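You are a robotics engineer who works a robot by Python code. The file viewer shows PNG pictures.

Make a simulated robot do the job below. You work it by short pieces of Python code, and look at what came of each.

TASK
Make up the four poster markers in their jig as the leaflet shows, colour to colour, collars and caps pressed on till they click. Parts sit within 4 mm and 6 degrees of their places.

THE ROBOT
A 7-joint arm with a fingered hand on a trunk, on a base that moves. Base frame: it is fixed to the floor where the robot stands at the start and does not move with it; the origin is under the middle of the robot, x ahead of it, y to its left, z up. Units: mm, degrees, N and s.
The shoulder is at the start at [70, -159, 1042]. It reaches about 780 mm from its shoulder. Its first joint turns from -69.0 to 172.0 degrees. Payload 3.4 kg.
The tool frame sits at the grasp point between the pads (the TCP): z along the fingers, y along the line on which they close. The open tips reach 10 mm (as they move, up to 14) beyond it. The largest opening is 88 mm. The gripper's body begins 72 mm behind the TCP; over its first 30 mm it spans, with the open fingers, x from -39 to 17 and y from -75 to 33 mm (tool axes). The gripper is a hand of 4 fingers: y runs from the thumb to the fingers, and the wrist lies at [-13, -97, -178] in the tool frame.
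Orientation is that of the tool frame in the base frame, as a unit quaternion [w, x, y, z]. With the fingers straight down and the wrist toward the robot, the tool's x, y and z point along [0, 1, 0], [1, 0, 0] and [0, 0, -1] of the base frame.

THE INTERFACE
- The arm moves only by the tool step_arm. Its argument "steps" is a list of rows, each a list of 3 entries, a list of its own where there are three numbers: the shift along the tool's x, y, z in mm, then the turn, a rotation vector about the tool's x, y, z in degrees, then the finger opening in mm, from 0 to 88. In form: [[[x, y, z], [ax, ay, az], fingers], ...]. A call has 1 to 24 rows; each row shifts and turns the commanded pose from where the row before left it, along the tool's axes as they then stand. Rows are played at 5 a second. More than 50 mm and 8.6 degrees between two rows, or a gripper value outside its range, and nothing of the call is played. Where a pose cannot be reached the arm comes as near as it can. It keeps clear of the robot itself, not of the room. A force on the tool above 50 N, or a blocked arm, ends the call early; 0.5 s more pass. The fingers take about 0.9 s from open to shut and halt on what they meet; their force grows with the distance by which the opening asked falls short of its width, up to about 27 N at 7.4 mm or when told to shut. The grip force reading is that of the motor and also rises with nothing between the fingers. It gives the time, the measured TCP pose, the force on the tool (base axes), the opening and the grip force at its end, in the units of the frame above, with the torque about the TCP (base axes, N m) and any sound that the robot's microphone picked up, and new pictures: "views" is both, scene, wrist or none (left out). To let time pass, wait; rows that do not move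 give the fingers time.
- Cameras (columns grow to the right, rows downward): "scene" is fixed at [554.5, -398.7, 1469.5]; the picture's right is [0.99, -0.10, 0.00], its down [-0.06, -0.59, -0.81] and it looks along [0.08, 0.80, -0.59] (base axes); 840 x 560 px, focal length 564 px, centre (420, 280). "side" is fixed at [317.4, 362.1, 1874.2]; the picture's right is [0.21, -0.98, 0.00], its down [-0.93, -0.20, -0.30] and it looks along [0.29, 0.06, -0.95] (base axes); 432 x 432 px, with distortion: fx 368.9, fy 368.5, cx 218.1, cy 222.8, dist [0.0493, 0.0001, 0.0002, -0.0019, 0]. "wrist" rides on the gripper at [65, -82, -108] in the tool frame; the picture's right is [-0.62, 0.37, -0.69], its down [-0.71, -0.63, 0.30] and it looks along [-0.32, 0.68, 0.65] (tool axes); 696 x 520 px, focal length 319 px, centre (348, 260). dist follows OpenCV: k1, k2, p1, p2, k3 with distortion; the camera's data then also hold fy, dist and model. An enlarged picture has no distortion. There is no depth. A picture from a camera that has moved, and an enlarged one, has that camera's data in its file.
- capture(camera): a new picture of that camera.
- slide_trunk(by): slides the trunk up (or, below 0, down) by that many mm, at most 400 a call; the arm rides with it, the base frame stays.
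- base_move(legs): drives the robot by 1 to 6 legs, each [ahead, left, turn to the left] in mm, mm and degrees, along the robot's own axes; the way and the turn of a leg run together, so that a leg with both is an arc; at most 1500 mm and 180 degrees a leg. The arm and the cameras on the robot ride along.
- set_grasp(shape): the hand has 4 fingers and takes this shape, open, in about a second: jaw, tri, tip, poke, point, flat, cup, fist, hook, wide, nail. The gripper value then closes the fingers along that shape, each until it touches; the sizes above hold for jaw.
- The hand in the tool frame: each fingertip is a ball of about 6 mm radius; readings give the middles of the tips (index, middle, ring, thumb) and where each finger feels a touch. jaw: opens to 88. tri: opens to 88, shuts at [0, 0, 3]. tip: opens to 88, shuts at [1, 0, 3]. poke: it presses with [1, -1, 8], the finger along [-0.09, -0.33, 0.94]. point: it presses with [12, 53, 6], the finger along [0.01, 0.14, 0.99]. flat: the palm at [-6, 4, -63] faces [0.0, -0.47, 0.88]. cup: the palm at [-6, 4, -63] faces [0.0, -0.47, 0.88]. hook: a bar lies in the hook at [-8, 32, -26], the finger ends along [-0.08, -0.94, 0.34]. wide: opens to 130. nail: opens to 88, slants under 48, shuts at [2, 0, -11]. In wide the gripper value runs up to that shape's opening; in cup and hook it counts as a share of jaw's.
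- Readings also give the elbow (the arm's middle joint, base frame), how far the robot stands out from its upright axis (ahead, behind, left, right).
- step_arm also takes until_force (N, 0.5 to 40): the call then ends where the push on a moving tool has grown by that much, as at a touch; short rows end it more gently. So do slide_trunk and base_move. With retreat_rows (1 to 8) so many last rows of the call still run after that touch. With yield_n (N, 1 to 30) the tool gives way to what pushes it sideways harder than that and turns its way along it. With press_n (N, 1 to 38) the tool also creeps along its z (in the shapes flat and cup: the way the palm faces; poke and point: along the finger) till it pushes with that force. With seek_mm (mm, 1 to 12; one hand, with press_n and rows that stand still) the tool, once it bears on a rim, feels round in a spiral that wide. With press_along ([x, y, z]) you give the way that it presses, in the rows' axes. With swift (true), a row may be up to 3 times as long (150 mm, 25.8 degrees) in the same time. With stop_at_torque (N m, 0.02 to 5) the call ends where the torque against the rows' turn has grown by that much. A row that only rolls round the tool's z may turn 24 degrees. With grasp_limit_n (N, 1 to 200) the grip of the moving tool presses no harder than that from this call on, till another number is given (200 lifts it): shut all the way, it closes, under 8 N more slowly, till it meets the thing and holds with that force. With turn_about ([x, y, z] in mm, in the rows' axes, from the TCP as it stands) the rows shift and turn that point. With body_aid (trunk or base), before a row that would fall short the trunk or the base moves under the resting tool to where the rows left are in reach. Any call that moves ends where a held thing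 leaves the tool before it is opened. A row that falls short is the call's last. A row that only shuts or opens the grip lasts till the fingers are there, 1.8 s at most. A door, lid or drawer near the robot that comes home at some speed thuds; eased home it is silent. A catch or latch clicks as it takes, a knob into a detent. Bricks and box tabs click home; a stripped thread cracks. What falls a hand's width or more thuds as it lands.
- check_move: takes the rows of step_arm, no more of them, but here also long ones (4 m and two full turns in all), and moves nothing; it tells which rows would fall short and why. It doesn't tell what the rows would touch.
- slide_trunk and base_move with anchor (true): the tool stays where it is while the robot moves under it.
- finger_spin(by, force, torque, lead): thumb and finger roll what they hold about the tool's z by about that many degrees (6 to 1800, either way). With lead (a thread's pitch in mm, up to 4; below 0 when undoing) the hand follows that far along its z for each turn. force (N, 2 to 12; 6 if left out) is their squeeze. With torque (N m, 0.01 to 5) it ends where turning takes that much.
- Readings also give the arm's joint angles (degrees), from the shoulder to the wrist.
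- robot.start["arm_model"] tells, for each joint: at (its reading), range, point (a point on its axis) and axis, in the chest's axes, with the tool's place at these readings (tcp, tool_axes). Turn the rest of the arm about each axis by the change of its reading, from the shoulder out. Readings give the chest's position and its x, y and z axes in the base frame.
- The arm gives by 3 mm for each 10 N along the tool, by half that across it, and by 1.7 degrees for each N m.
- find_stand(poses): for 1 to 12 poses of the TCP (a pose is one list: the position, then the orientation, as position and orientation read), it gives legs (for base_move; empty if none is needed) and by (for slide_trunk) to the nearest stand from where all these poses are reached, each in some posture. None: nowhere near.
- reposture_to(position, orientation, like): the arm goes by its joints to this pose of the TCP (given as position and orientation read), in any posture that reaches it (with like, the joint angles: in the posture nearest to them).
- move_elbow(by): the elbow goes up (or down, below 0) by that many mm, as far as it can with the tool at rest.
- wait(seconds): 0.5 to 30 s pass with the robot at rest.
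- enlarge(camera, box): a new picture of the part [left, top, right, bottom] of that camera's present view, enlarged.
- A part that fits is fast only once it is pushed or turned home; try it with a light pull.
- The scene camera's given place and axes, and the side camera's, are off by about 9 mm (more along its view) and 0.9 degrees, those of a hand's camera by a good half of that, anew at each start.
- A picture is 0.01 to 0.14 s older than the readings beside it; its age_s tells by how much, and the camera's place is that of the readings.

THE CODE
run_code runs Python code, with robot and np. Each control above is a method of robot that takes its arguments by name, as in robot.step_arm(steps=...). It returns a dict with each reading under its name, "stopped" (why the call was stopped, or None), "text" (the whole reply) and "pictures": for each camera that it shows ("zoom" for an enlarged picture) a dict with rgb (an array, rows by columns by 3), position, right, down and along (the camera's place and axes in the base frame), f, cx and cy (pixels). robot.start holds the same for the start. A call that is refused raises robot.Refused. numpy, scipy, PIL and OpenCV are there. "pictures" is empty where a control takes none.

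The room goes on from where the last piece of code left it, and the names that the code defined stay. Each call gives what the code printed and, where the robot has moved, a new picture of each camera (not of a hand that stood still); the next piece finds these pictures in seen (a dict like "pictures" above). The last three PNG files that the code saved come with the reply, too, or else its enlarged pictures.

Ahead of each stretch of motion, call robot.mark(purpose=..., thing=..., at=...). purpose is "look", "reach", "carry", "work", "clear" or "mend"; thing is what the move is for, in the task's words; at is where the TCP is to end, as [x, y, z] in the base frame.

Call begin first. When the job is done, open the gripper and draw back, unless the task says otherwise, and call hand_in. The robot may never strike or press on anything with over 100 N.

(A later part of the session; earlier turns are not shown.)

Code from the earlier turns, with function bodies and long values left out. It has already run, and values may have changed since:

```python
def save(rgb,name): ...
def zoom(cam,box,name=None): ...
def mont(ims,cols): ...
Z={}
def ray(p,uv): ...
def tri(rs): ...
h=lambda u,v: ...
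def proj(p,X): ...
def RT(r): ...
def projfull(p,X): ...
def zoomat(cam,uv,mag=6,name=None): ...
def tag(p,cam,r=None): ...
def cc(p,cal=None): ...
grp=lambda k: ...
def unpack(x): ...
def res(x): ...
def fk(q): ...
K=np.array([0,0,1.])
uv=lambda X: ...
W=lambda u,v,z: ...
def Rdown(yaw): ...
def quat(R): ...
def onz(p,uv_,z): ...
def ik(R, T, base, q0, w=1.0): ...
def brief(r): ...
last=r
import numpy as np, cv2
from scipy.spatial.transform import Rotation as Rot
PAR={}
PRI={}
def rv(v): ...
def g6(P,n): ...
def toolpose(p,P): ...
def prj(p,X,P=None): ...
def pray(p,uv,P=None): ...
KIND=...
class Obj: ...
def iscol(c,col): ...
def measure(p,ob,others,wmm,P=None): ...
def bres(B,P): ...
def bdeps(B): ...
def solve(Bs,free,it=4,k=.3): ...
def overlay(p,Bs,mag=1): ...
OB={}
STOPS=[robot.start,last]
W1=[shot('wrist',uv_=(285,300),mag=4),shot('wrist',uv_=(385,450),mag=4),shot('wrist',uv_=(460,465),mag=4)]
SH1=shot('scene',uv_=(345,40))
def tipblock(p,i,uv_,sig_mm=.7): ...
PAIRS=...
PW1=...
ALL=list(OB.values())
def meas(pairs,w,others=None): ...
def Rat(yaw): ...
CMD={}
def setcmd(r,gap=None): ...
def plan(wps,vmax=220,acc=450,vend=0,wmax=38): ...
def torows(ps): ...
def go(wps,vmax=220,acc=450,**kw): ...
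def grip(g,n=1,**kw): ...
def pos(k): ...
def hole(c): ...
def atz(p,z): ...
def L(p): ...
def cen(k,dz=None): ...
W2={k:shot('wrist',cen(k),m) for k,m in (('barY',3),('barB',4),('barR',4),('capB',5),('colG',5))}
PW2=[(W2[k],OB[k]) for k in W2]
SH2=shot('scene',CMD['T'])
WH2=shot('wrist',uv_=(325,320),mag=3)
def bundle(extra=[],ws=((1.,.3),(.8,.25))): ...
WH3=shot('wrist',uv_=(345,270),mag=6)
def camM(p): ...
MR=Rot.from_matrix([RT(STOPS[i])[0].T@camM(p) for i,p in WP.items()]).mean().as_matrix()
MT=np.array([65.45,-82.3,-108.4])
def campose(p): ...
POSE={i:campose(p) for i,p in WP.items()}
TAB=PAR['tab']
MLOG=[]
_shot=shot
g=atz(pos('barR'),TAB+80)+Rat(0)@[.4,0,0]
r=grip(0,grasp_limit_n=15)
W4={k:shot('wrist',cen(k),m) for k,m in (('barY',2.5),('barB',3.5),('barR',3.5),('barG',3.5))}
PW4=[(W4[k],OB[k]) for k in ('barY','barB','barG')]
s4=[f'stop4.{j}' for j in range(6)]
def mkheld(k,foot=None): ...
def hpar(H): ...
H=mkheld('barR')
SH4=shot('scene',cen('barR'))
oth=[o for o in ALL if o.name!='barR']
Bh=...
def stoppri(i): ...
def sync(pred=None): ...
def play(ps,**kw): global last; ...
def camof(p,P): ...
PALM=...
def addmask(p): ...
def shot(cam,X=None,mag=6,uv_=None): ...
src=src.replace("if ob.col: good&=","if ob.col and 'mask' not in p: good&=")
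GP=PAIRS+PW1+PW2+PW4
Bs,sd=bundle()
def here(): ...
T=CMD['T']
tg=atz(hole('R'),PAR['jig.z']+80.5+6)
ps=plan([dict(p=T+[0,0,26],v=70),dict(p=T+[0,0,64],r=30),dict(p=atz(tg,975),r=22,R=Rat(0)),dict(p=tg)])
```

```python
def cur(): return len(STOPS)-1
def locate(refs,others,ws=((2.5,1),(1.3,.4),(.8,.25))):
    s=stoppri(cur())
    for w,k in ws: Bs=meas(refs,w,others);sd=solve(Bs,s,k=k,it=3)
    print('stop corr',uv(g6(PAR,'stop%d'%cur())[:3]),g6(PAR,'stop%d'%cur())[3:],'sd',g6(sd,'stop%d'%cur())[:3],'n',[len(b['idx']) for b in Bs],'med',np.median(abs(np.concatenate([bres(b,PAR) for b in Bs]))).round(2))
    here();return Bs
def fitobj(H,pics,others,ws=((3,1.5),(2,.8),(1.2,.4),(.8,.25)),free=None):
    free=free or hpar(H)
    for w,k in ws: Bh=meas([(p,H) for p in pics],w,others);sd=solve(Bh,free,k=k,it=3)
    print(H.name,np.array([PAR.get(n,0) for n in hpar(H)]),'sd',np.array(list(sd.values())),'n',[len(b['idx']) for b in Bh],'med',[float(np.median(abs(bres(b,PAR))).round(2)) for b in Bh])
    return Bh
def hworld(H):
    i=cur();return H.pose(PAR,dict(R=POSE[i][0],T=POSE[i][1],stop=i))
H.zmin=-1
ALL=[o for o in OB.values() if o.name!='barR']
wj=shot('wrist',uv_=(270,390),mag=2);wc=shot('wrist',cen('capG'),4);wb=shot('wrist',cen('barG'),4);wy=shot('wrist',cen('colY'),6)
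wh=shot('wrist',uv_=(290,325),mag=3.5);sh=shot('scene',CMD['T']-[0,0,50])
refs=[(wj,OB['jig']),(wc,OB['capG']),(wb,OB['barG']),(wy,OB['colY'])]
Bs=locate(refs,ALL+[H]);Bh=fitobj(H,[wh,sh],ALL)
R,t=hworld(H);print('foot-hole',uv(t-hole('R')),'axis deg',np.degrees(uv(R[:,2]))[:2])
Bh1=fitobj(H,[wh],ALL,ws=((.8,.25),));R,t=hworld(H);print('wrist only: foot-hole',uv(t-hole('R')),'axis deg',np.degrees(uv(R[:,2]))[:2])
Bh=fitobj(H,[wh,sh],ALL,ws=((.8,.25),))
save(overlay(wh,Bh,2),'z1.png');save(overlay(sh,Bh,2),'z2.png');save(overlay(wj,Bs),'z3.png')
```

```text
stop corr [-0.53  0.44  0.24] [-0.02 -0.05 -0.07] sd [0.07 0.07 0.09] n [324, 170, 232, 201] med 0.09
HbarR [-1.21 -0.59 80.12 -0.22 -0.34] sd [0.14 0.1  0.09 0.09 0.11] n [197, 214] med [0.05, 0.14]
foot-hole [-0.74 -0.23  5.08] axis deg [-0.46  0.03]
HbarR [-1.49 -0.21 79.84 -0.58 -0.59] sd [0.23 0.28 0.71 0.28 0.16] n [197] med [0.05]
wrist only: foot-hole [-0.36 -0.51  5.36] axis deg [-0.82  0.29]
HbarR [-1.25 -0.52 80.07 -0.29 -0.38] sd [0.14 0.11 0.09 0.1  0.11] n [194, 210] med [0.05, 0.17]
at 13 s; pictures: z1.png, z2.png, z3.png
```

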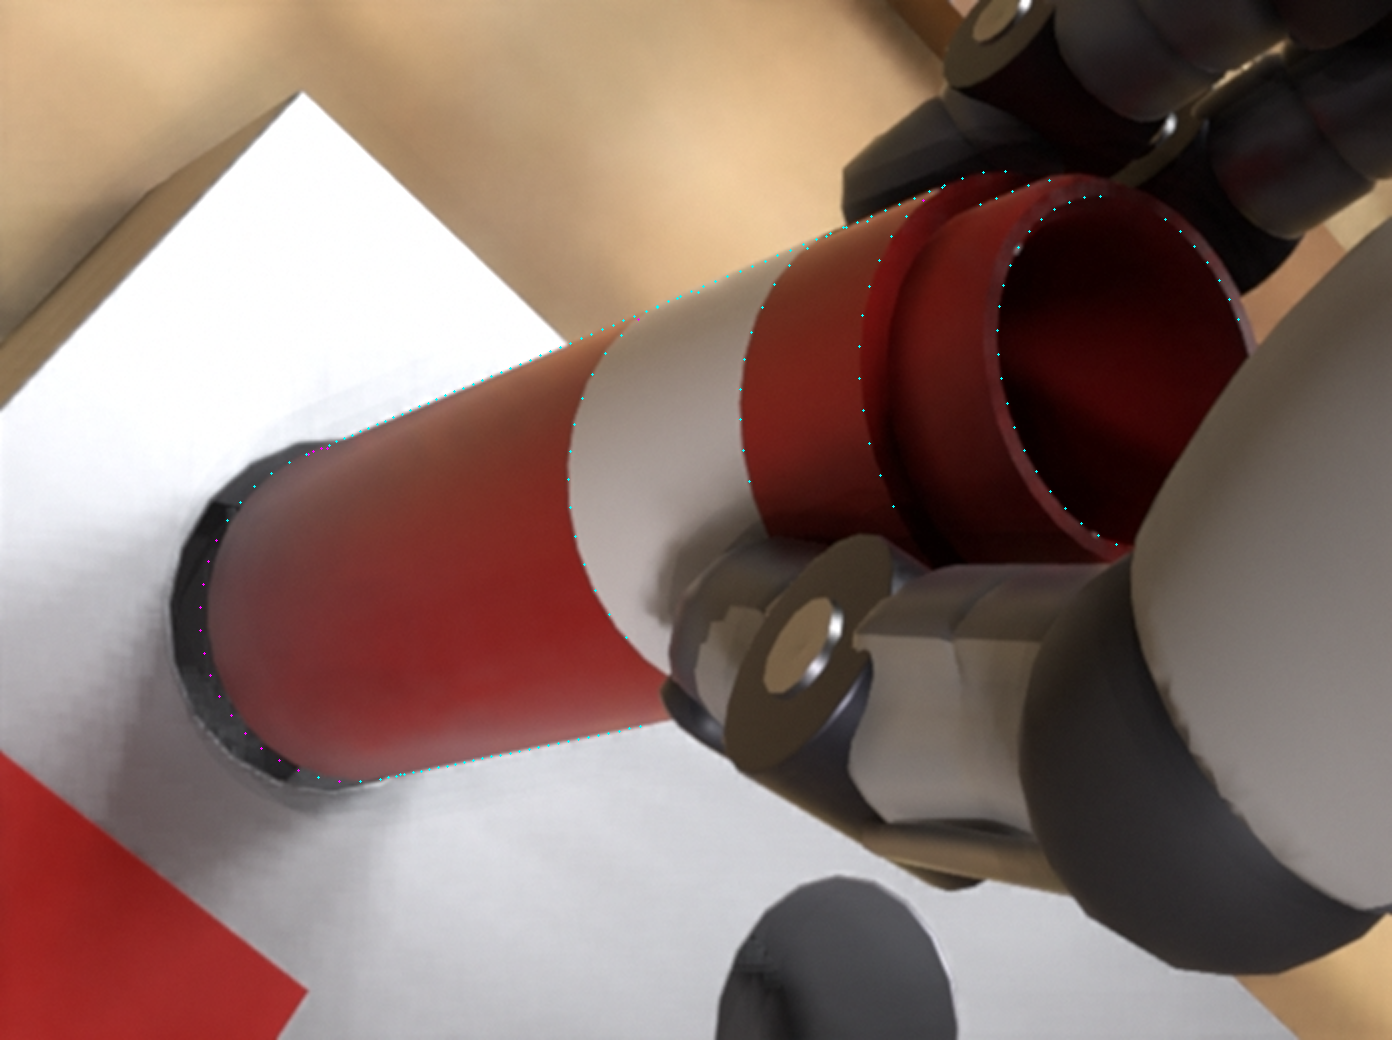

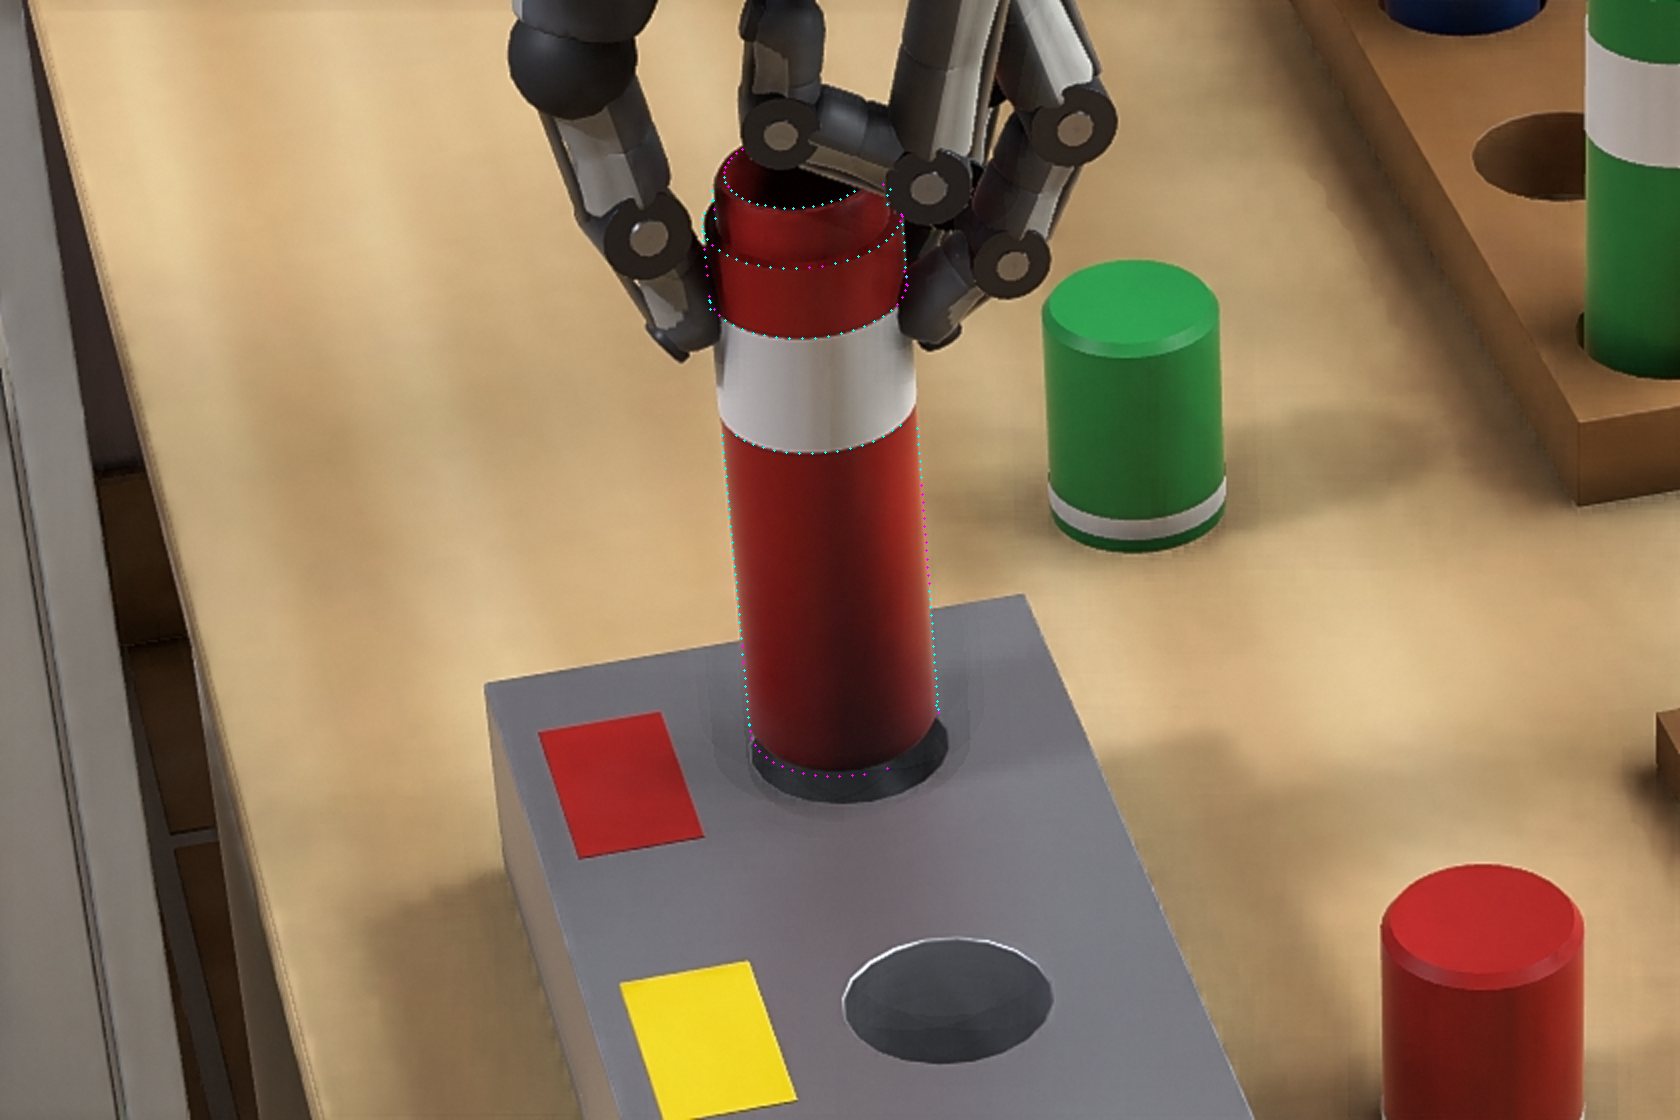

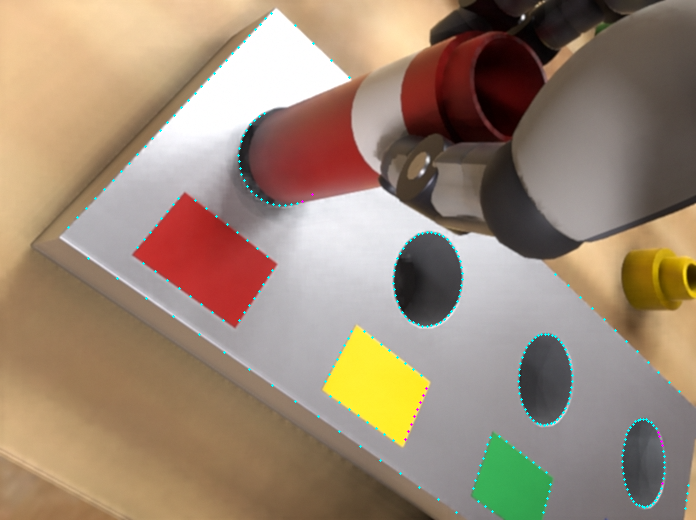

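```python
def aim(H,target,axis=K):
    """tool pose that puts the held part's foot at target with its axis along axis"""
    R,T=here();Rp,t=hworld(H);a=Rp[:,2];w=np.cross(a,axis);Rc=Rot.from_rotvec(w).as_matrix()
    return Rc@R,np.array(target)-Rc@(t-T)
def downrows(Rn,Tn,zs,g=0):
    """Tn is the tool's place with the foot at the mouth; zs are foot heights over the mouth"""
    R0=CMD['R'];out=[]
    for i,z in enumerate(zs): out.append((Tn+[0,0,z],Rn,g))
    return out
GP+=refs
Rn,Tn=aim(H,hole('R'))
robot.mark(purpose='carry',thing='red barrel',at=L(Tn-[0,0,32]))
r=play(downrows(Rn,Tn,[3,1,-1,-4,-8.5,-13,-18,-23,-27,-29.5,-31,-32,-33,-34]),until_force=4)
print(r['text'])
sh=shot('scene',CMD['T']-[0,0,30]);save(sh['rgb'],'z1.png')
```

```text
#6 t 16.6 stop stopped in row 14: the force on the tool changed by as much as was asked; the commanded pose now lies on the row's line, as far along as the tool got uvz [637.05 383.75 915.95] off [0.86 0.17 4.19] [-0.26  0.05  0.  ] F [0.54 0.22 0.8 ] gap 20.8 gf 14.7 q [128.  60.  63. 140.  71.  73. -98.]
    {'touch': [[5.9, 13.9, 2.7], [-5.8, 14.1, 2.2], None, [-0.2, -15.0, 2.2]], 'stopped in row 14': "the force on the tool changed by as much as was asked; the commanded pose now lies on the row's line, as far along as the tool got"}
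time: 16.6
position: [569.2, 479.4, 915.6]
orientation: [-0.003, 0.649, 0.761, -0.001]
ft_force: [0.5, 0.3, 0.8]
wrist_torque: [0.01, 0.01, 0.02]
finger_gap: 20.8
gripper_force: 14.7
shape: tri
fingertips: [[7.9, 14.8, 2.8], [-6.5, 16.9, 3.0], [-20.8, -4.0, -54.2], [-0.7, -18.2, 1.7]]
touch: [[5.9, 13.9, 2.7], [-5.8, 14.1, 2.2], -, [-0.2, -15.0, 2.2]]
joint angles: [128.5, 59.9, 63.0, 139.7, 70.6, 73.1, -97.5]
elbow: [412.1, 168.6, 1133.1]
joints allow a turn about the tool's z of: [320.0, -50.0]
trunk travel left (down, up): [-664.0, 176.0]
robot x, y, heading: [151.8, 517.3, 9.2]
stands out: [457.0, 256.0, 262.0, 457.0]
chest position: [148.9, 516.0, 1042.1]
chest axes: [[0.9873, 0.1591, -0.0003], [-0.1591, 0.9873, 0.0013], [0.0005, -0.0012, 1.0]]
stopped in row 14: the force on the tool changed by as much as was asked; the commanded pose now lies on the row's line, as far along as the tool got
at 17 s; pictures: scene, wrist, side, z1.png
```

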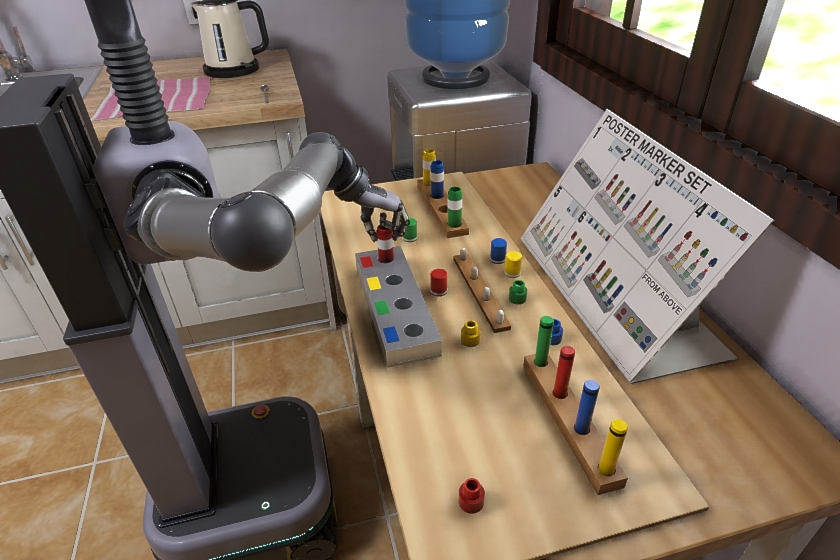

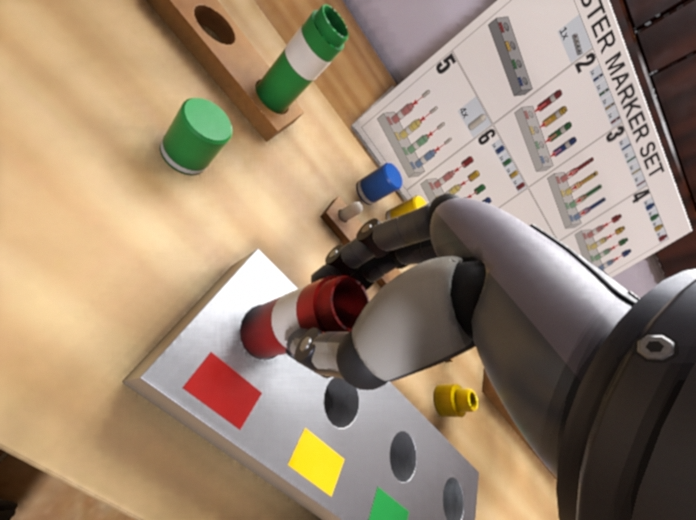

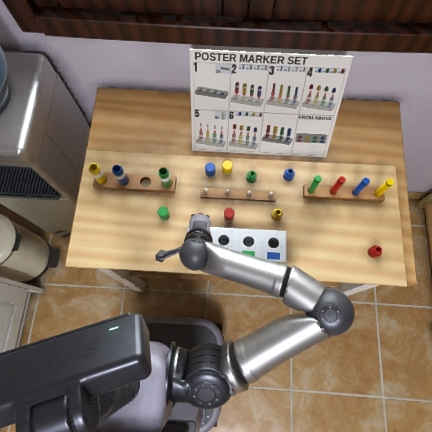

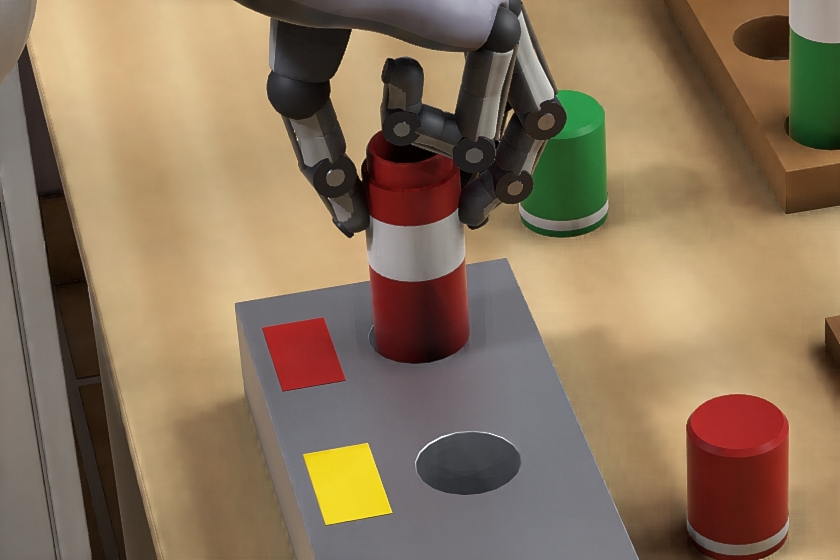

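```python
JZ=PAR['jig.z']
def placed(k,foot,zmin):
    o=OB[k];o.zname=k+'.z';PAR[k+'.x'],PAR[k+'.y'],PAR[k+'.z']=foot;PAR[k+'.tx']=PAR[k+'.ty']=0.;o.zmin=zmin
    if o not in ALL: ALL.append(o)
def freeze(k):
    """keep the old place of a part for the pictures that were taken of it"""
    o=OB[k];n='old'+k+str(cur());c=Obj(n,o.kind,o.col,o.zname if o.zname=='tab' else None,o.zmin,o.zmax)
    for a in('.x','.y','.z','.tx','.ty'):
        if k+a in PAR: PAR[n+a]=PAR[k+a]
    for i,(p,q) in enumerate(GP):
        if q is o: GP[i]=(p,c)
    if o in ALL: ALL.remove(o)
    return c
freeze('barR');placed('barR',atz(hole('R'),JZ-30.5),JZ+3)
def touches(r): return [t is not None for t in r.get('touch',[None]*4)]
NAME={'R':'red','Y':'yellow','G':'green','B':'blue'}
def fetch_barrel(c,yaw_pick,yaw_put):
    global H
    k='bar'+c;g=atz(pos(k),TAB+80)+Rat(yaw_pick)@[.5,0,0];T=CMD['T']
    robot.mark(purpose='reach',thing=NAME[c]+' barrel',at=L(g))
    r=go([dict(p=atz(T,975),r=25,g=50),dict(p=atz(g,975),r=25,R=Rat(yaw_pick)),dict(p=atz(g,935)),dict(p=g,g=44,v=90)])
    assert not r['stopped']
    r=grip(0,grasp_limit_n=15);assert sum(touches(r))==3,'touch'
    H=mkheld(k,foot=[-.8,0,80]);freeze(k)
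    T=CMD['T'];tg=atz(hole(c),JZ+80+7)+Rat(yaw_put)@[.8,0,0];lane=uv(tg)
    mid=W(735,uv(T)[1]-25,975)
    robot.mark(purpose='carry',thing=NAME[c]+' barrel',at=L(atz(tg,JZ+50)))
    wps=[dict(p=T+[0,0,26],v=70),dict(p=atz(T,975),r=28)]
    if c!='G': wps+=[dict(p=mid,r=40)]
    wps+=[dict(p=W(lane[0]+40,lane[1]+10,975),r=40,R=Rat(yaw_put)),dict(p=atz(tg,972),r=18),dict(p=tg)]
    ps=plan(wps);ck=robot.check_move(steps=torows(ps))['text'];assert 'every row is in reach' in ck,ck
    r=play(ps);assert not r['stopped']
def measure_barrel(c):
    wj=shot('wrist',hole(c)+[0,0,0],mag=1.6);wh=shot('wrist',uv_=(290,325),mag=3.5);sh=shot('scene',CMD['T']-[0,0,50])
    refs=[(wj,OB['jig'])]+[(shot('wrist',cen(k),4),OB[k]) for k in('capG','capB')]
    Bs=locate(refs,ALL+[H]);GP.extend(refs);Bh=fitobj(H,[wh,sh],ALL,ws=((4,2),(3,1.5),(2,.8),(1.2,.4),(.8,.25)))
    R,t=hworld(H);print('foot-hole',uv(t-hole(c)),'axis deg',np.degrees(uv(R[:,2]))[:2])
    save(mont([overlay(sh,Bh),overlay(wh,Bh)],2),'z1.png');save(overlay(wj,Bs),'z2.png')
    return Bh
KIND['bar']['circ'][-1]=('bar.r','bar.zc');PAR['bar.zc']=1.3
robot.mark(purpose='clear',thing='red barrel',at=L(atz(CMD['T'],960)))
grip(44)
fetch_barrel('Y',0,0);Bh=measure_barrel('Y')
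```

```text
#7 t 17.9 stop None uvz [636.66 383.22 915.18] off [-0.38 -0.53 -0.76] [-0.03  0.01 -0.01] F [ 0.28 -0.15  0.8 ] gap 43.7 gf 0.0 q [128.  60.  63. 140.  70.  73. -97.]
    {'mean force': [0.19, -0.18, 0.63]}
#8 t 21.9 stop None uvz [807.11 687.88 910.53] off [ 0.68 -0.36  0.52] [-0.01 -0.13 -0.09] F [ 0.05 -0.31 -0.2 ] gap 44.1 gf 0.1 q [ 108.  -15.   70.   53.   84.   67. -108.]
#9 t 23.7 stop None uvz [807.24 688.1  910.43] off [0.47 0.04 0.16] [-0.02  0.01  0.1 ] F [-0.1   0.02 -0.3 ] gap 22.9 gf 12.2 q [ 108.  -15.   70.   53.   84.   67. -108.]
    {'mean force': [-0.09, -0.04, 0.12], 'touch': [[6.2, 14.4, 2.8], [-5.2, 12.9, 3.2], None, [0.1, -14.4, 1.8]]}
#10 t 27.9 stop None uvz [634.48 314.55 952.26] off [-0.89  0.83 -0.41] [ 0.06 -0.08 -0.09] F [-0.21 -0.07 -0.1 ] gap 20.3 gf 14.7 q [ 138.   76.   62.  139.   78.   76. -117.]
    {'touch': [[5.3, 12.7, 3.1], [-5.5, 12.4, 4.5], None, [-0.6, -14.8, 1.9]]}
stop corr [ 0.06 -0.09 -0.27] [-0.01 -0.09  0.02] sd [0.06 0.09 0.09] n [335, 172, 172] med 0.08
HbarY [-1.38 -1.54 79.69  0.27 -1.23] sd [0.12 0.09 0.09 0.09 0.1 ] n [199, 182] med [0.06, 0.1]
foot-hole [-2.13  0.22  6.63] axis deg [0.11 1.19]
at 28 s; pictures: scene, wrist, side, z1.png, z2.png
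```

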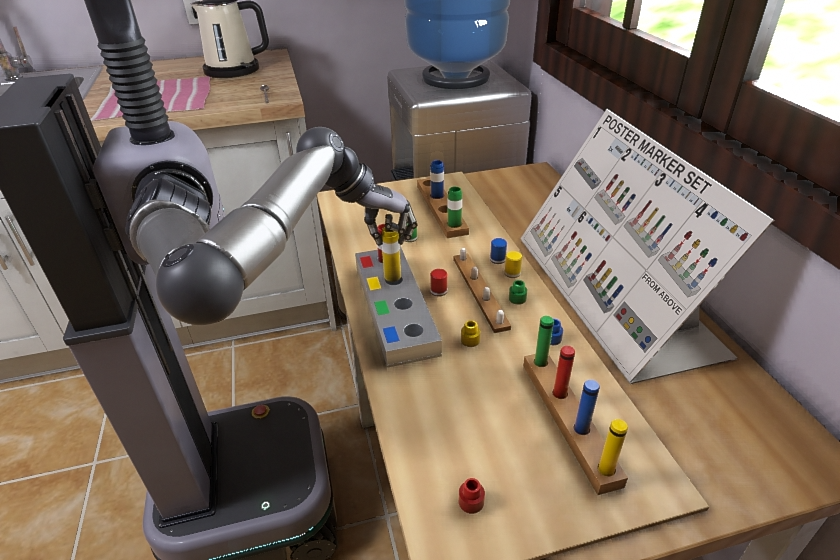

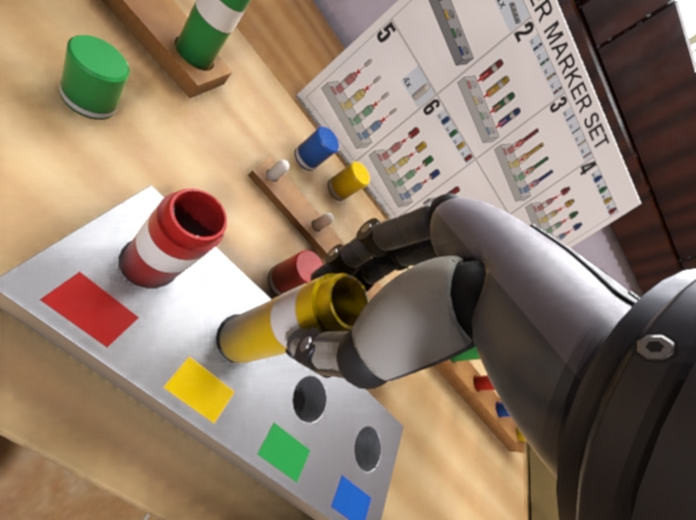

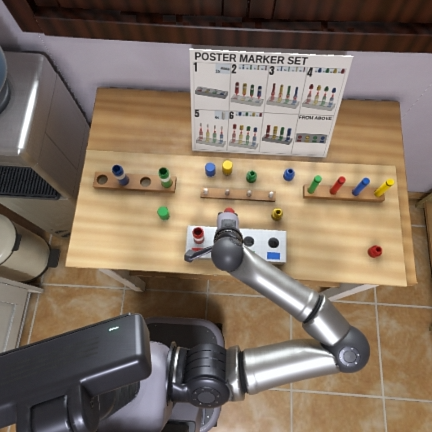

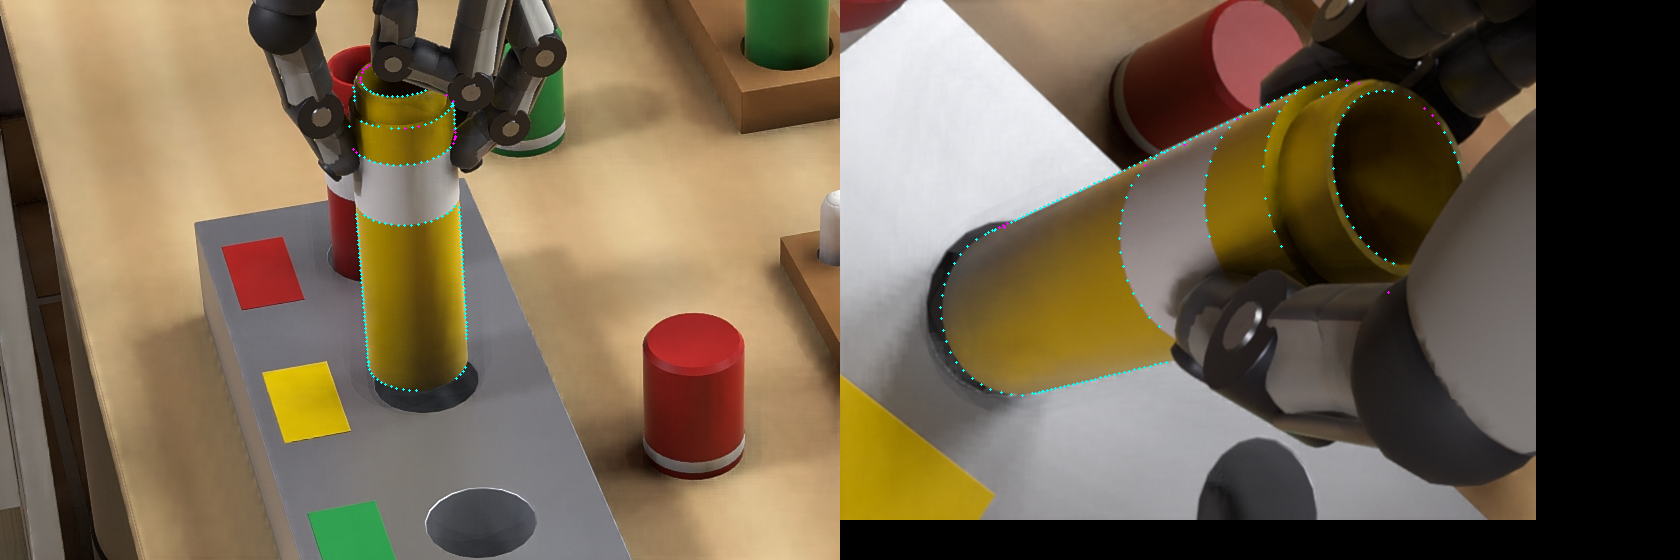

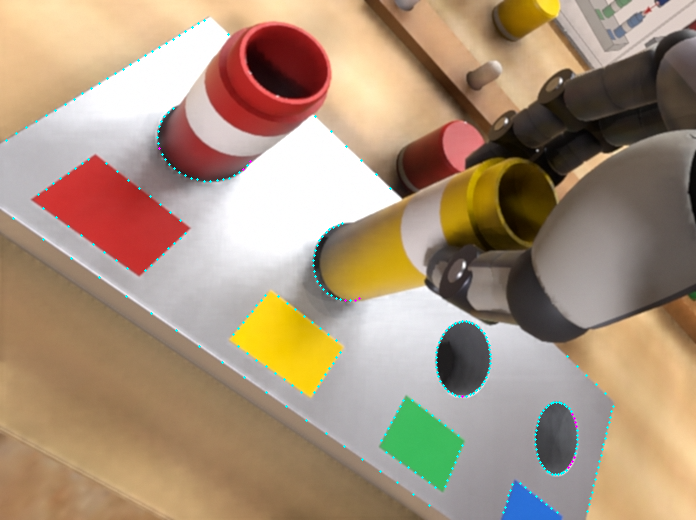

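```python
def fitplaced(k,cams=('wrist',),ws=((2,.8),(1.2,.4),(.8,.25)),extra=[]):
    o=OB[k];pics=[shot(c,cen(k),3.5 if c=='wrist' else 6) for c in cams]+extra
    Bh=fitobj(o,pics,ALL+[H] if H else ALL,ws=ws);R,t=o.pose(PAR)
    print('   foot',uv(t),'top',uv(t+R[:,2]*PAR[o.kind+'.h']),'hole',uv(hole(k[-1])) if k[-1] in 'RYGB' else '')
    return pics,Bh
fitplaced('barR')
def put_barrel(c):
    Rn,Tn=aim(H,hole(c))
    robot.mark(purpose='carry',thing=NAME[c]+' barrel',at=L(Tn-[0,0,30]))
    r=play(downrows(Rn,Tn,[4,1.5,-1,-5,-10,-15,-20,-24.5,-27.5,-29.3,-30.5,-31.5]),until_force=4)
    d=Tn[2]-CMD['T'][2];print('depth',round(d,1));assert d>28.3,'not down'
    placed('bar'+c,atz(hole(c),JZ-30),JZ+3)
    robot.mark(purpose='clear',thing=NAME[c]+' barrel',at=L(atz(CMD['T'],960)))
    grip(44)
put_barrel('Y')
fetch_barrel('G',0,-8);Bh=measure_barrel('G');fitplaced('barY');fitplaced('barR')
```

```text
barR [567.62 477.47 836.13   0.02   0.13] sd [0.44 0.23 0.48 0.17 0.32] n [218] med [0.08]
   foot [635.59 382.35 836.13] top [635.82 382.29 936.21] hole [635.26 382.86 865.68]
#11 t 30.6 stop None uvz [636.5  312.05 915.89] off [-0.02 -0.52  2.  ] [-0.04  0.34 -0.04] F [-0.59 -0.51  1.9 ] gap 20.0 gf 14.8 q [ 133.   79.   58.  140.   70.   72. -115.]
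    {'touch': [[6.0, 12.3, 3.3], [-5.0, 12.5, 4.4], None, [1.3, -14.8, 3.1]]}
depth 30.5
#12 t 31.9 stop None uvz [637.52 311.94 914.26] off [ 1.01 -0.37 -0.63] [ 0.05 -0.02 -0.  ] F [-0.02 -0.1   0.2 ] gap 43.5 gf 0.1 q [ 133.   79.   58.  140.   70.   72. -115.]
    {'mean force': [-0.05, 0.01, 1.22]}
#13 t 35.0 stop None uvz [806.82 493.51 909.92] off [ 0.09  0.01 -0.09] [ 0.16 -0.05 -0.02] F [ 0.48 -0.18  0.3 ] gap 44.1 gf 0.0 q [ 116.   23.   65.   92.   77.   62. -105.]
#14 t 36.4 stop None uvz [806.76 493.15 909.88] off [-0.01 -0.35 -0.09] [-0.01  0.    0.  ] F [-1.51  0.04  0.1 ] gap 21.4 gf 10.7 q [ 116.   23.   65.   92.   77.   62. -105.]
    {'mean force': [0.07, -0.07, 0.14], 'touch': [[4.5, 13.1, 2.9], [-6.1, 14.6, 2.7], None, [1.0, -14.0, 3.1]]}
#15 t 40.2 stop None uvz [636.41 243.63 953.32] off [ 0.82 -0.14  0.65] [-0.02 -0.16  0.24] F [ 0.18 -0.13 -0.8 ] gap 19.4 gf 14.9 q [ 141.   88.   60.  136.   75.   82. -125.]
    {'touch': [[5.8, 13.1, 3.5], [-5.2, 14.1, 3.2], None, [1.1, -14.1, 1.9]]}
stop corr [-0.47  0.45 -0.61] [ 0.05 -0.02 -0.02] sd [0.09 0.13 0.15] n [247, 174] med 0.07
HbarG [ 0.98 -1.92 79.74  0.81  0.99] sd [0.14 0.14 0.09 0.11 0.11] n [197, 147] med [0.04, 0.12]
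foot-hole [-1.03  2.38  7.29] axis deg [ 0.47 -1.12]
barY [578.12 408.84 836.42   0.04   0.31] sd [0.45 0.23 0.49 0.16 0.33] n [219] med [0.08]
   foot [635.17 312.92 836.42] top [635.7  312.78 936.49] hole [635.37 312.91 865.68]
barR [568.07 477.59 835.46  -0.04   0.15] sd [0.75 0.62 1.87 0.51 0.58] n [100] med [0.07]
   foot [636.06 382.4  835.46] top [636.32 382.43 935.54] hole [635.26 382.86 865.68]
at 40 s; pictures: scene, wrist, side, z1.png, z2.png
```

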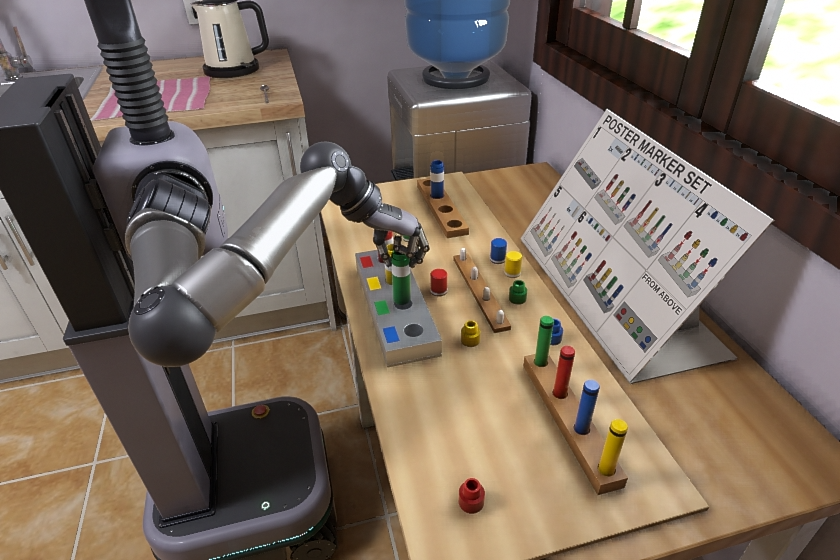

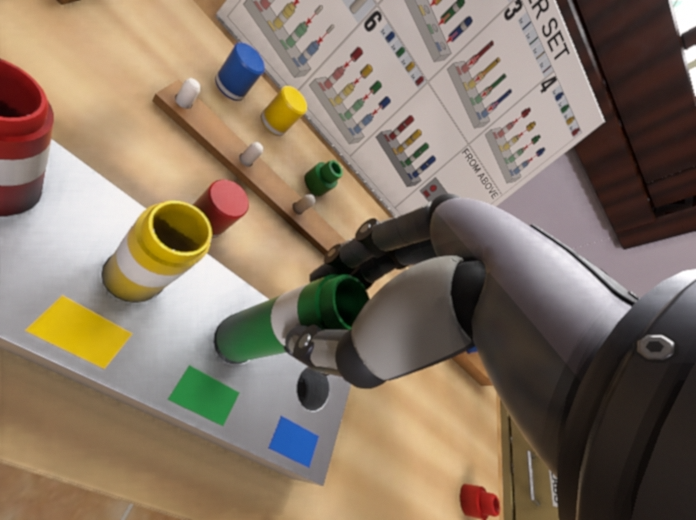

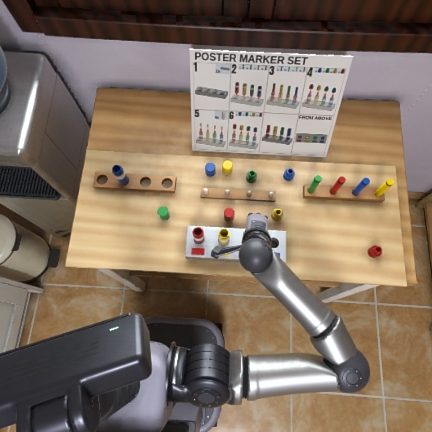

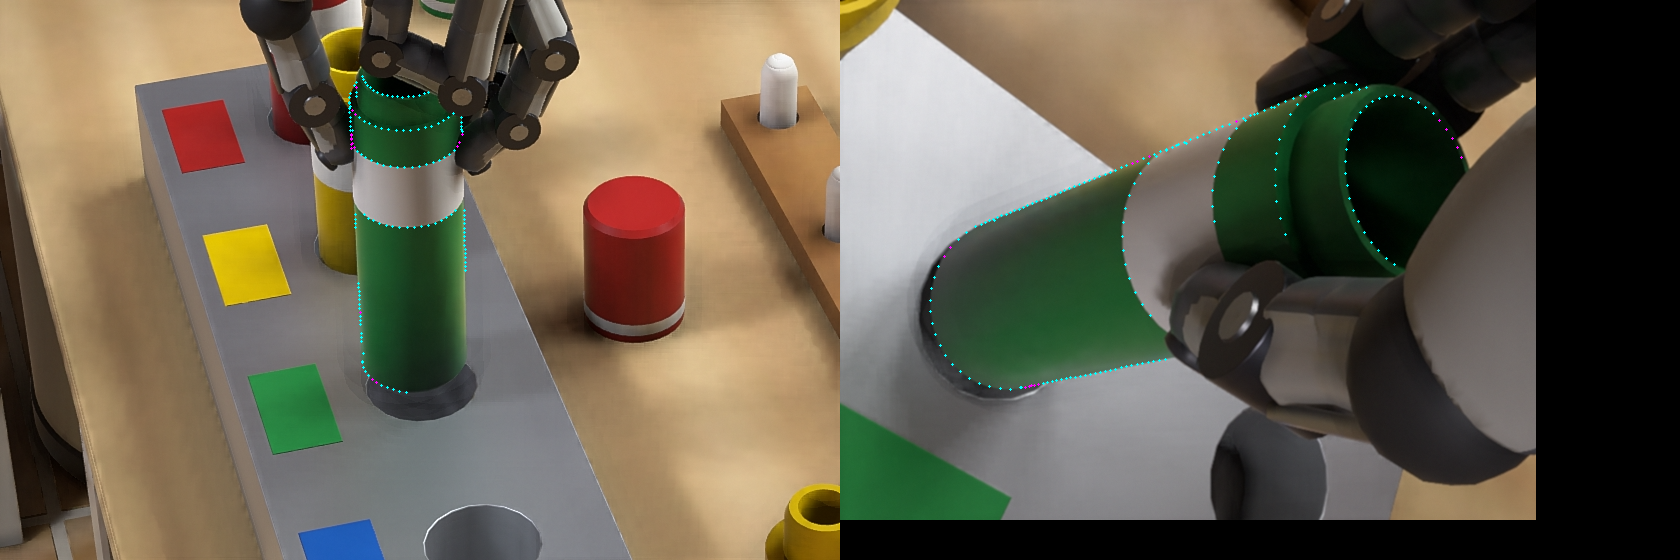

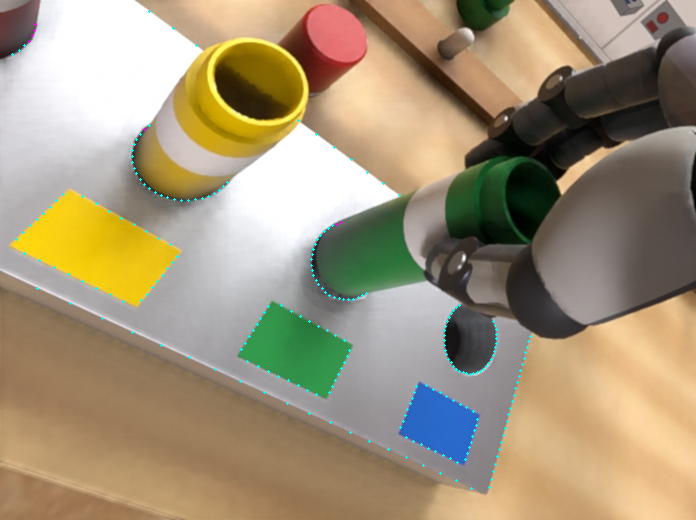

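```python
put_barrel('G')
fetch_barrel('B',0,-20);Bh=measure_barrel('B');fitplaced('barG')
```

```text
#16 t 42.9 stop None uvz [635.25 242.9  915.23] off [-1.06 -0.36  1.29] [0.03 0.21 0.  ] F [-0.11 -0.69  1.9 ] gap 20.6 gf 10.2 q [ 137.   90.   56.  138.   67.   78. -123.]
    {'touch': [[5.0, 12.4, 2.6], [-7.0, 13.2, 3.0], None, [-0.1, -15.2, 2.8]]}
depth 30.9
#17 t 44.3 stop None uvz [636.36 241.9  914.93] off [ 0.58 -1.18  0.34] [0.02 0.02 0.  ] F [-0.63  0.51  0.2 ] gap 43.9 gf 0.0 q [ 137.   90.   56.  138.   67.   78. -123.]
    {'mean force': [0.21, 0.15, 0.83]}
#18 t 48.5 stop None uvz [808.15 623.67 907.48] off [ 1.61  0.29 -2.53] [-0.4  -0.22 -0.14] F [-0.41 -0.64  0.3 ] gap 43.6 gf 0.2 q [ 112.   -1.   68.   70.   81.   65. -104.]
#19 t 49.9 stop None uvz [807.97 623.58 907.72] off [-0.18 -0.08  0.24] [-0.    0.01 -0.  ] F [ 0.59 -0.09 -0.4 ] gap 22.2 gf 14.8 q [ 112.   -1.   68.   70.   82.   65. -104.]
    {'mean force': [0.0, 0.07, 0.01], 'touch': [[6.0, 14.2, 2.8], [-5.9, 14.1, 3.2], None, [-0.6, -14.1, 2.2]]}
#20 t 54.5 stop None uvz [635.82 172.45 953.58] off [-0.04 -1.33  0.9 ] [ 0.09  0.15 -0.01] F [ 0.53 -1.1  -0.6 ] gap 20.9 gf 14.9 q [ 145.   96.   58.  131.   70.   88. -127.]
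    {'touch': [[5.7, 13.2, 2.6], [-5.8, 14.5, 2.7], None, [0.4, -14.4, 2.1]]}
stop corr [ 0.08  0.01 -0.58] [ 0.01 -0.01 -0.02] sd [0.18 0.18 0.32] n [158] med 0.05
HbarB [-0.32 -1.42 76.67  0.53  0.  ] sd [0.14 0.12 0.09 0.1  0.1 ] n [195, 134] med [0.06, 0.09]
foot-hole [-1.31 -0.26 10.66] axis deg [ 0.64 -0.28]
barG [588.69 339.19 835.9    0.23   0.5 ] sd [0.42 0.23 0.5  0.16 0.31] n [214] med [0.08]
   foot [634.68 242.48 835.9 ] top [635.48 241.94 935.98] hole [635.47 242.97 865.68]
at 55 s; pictures: scene, wrist, side, z1.png, z2.png
```

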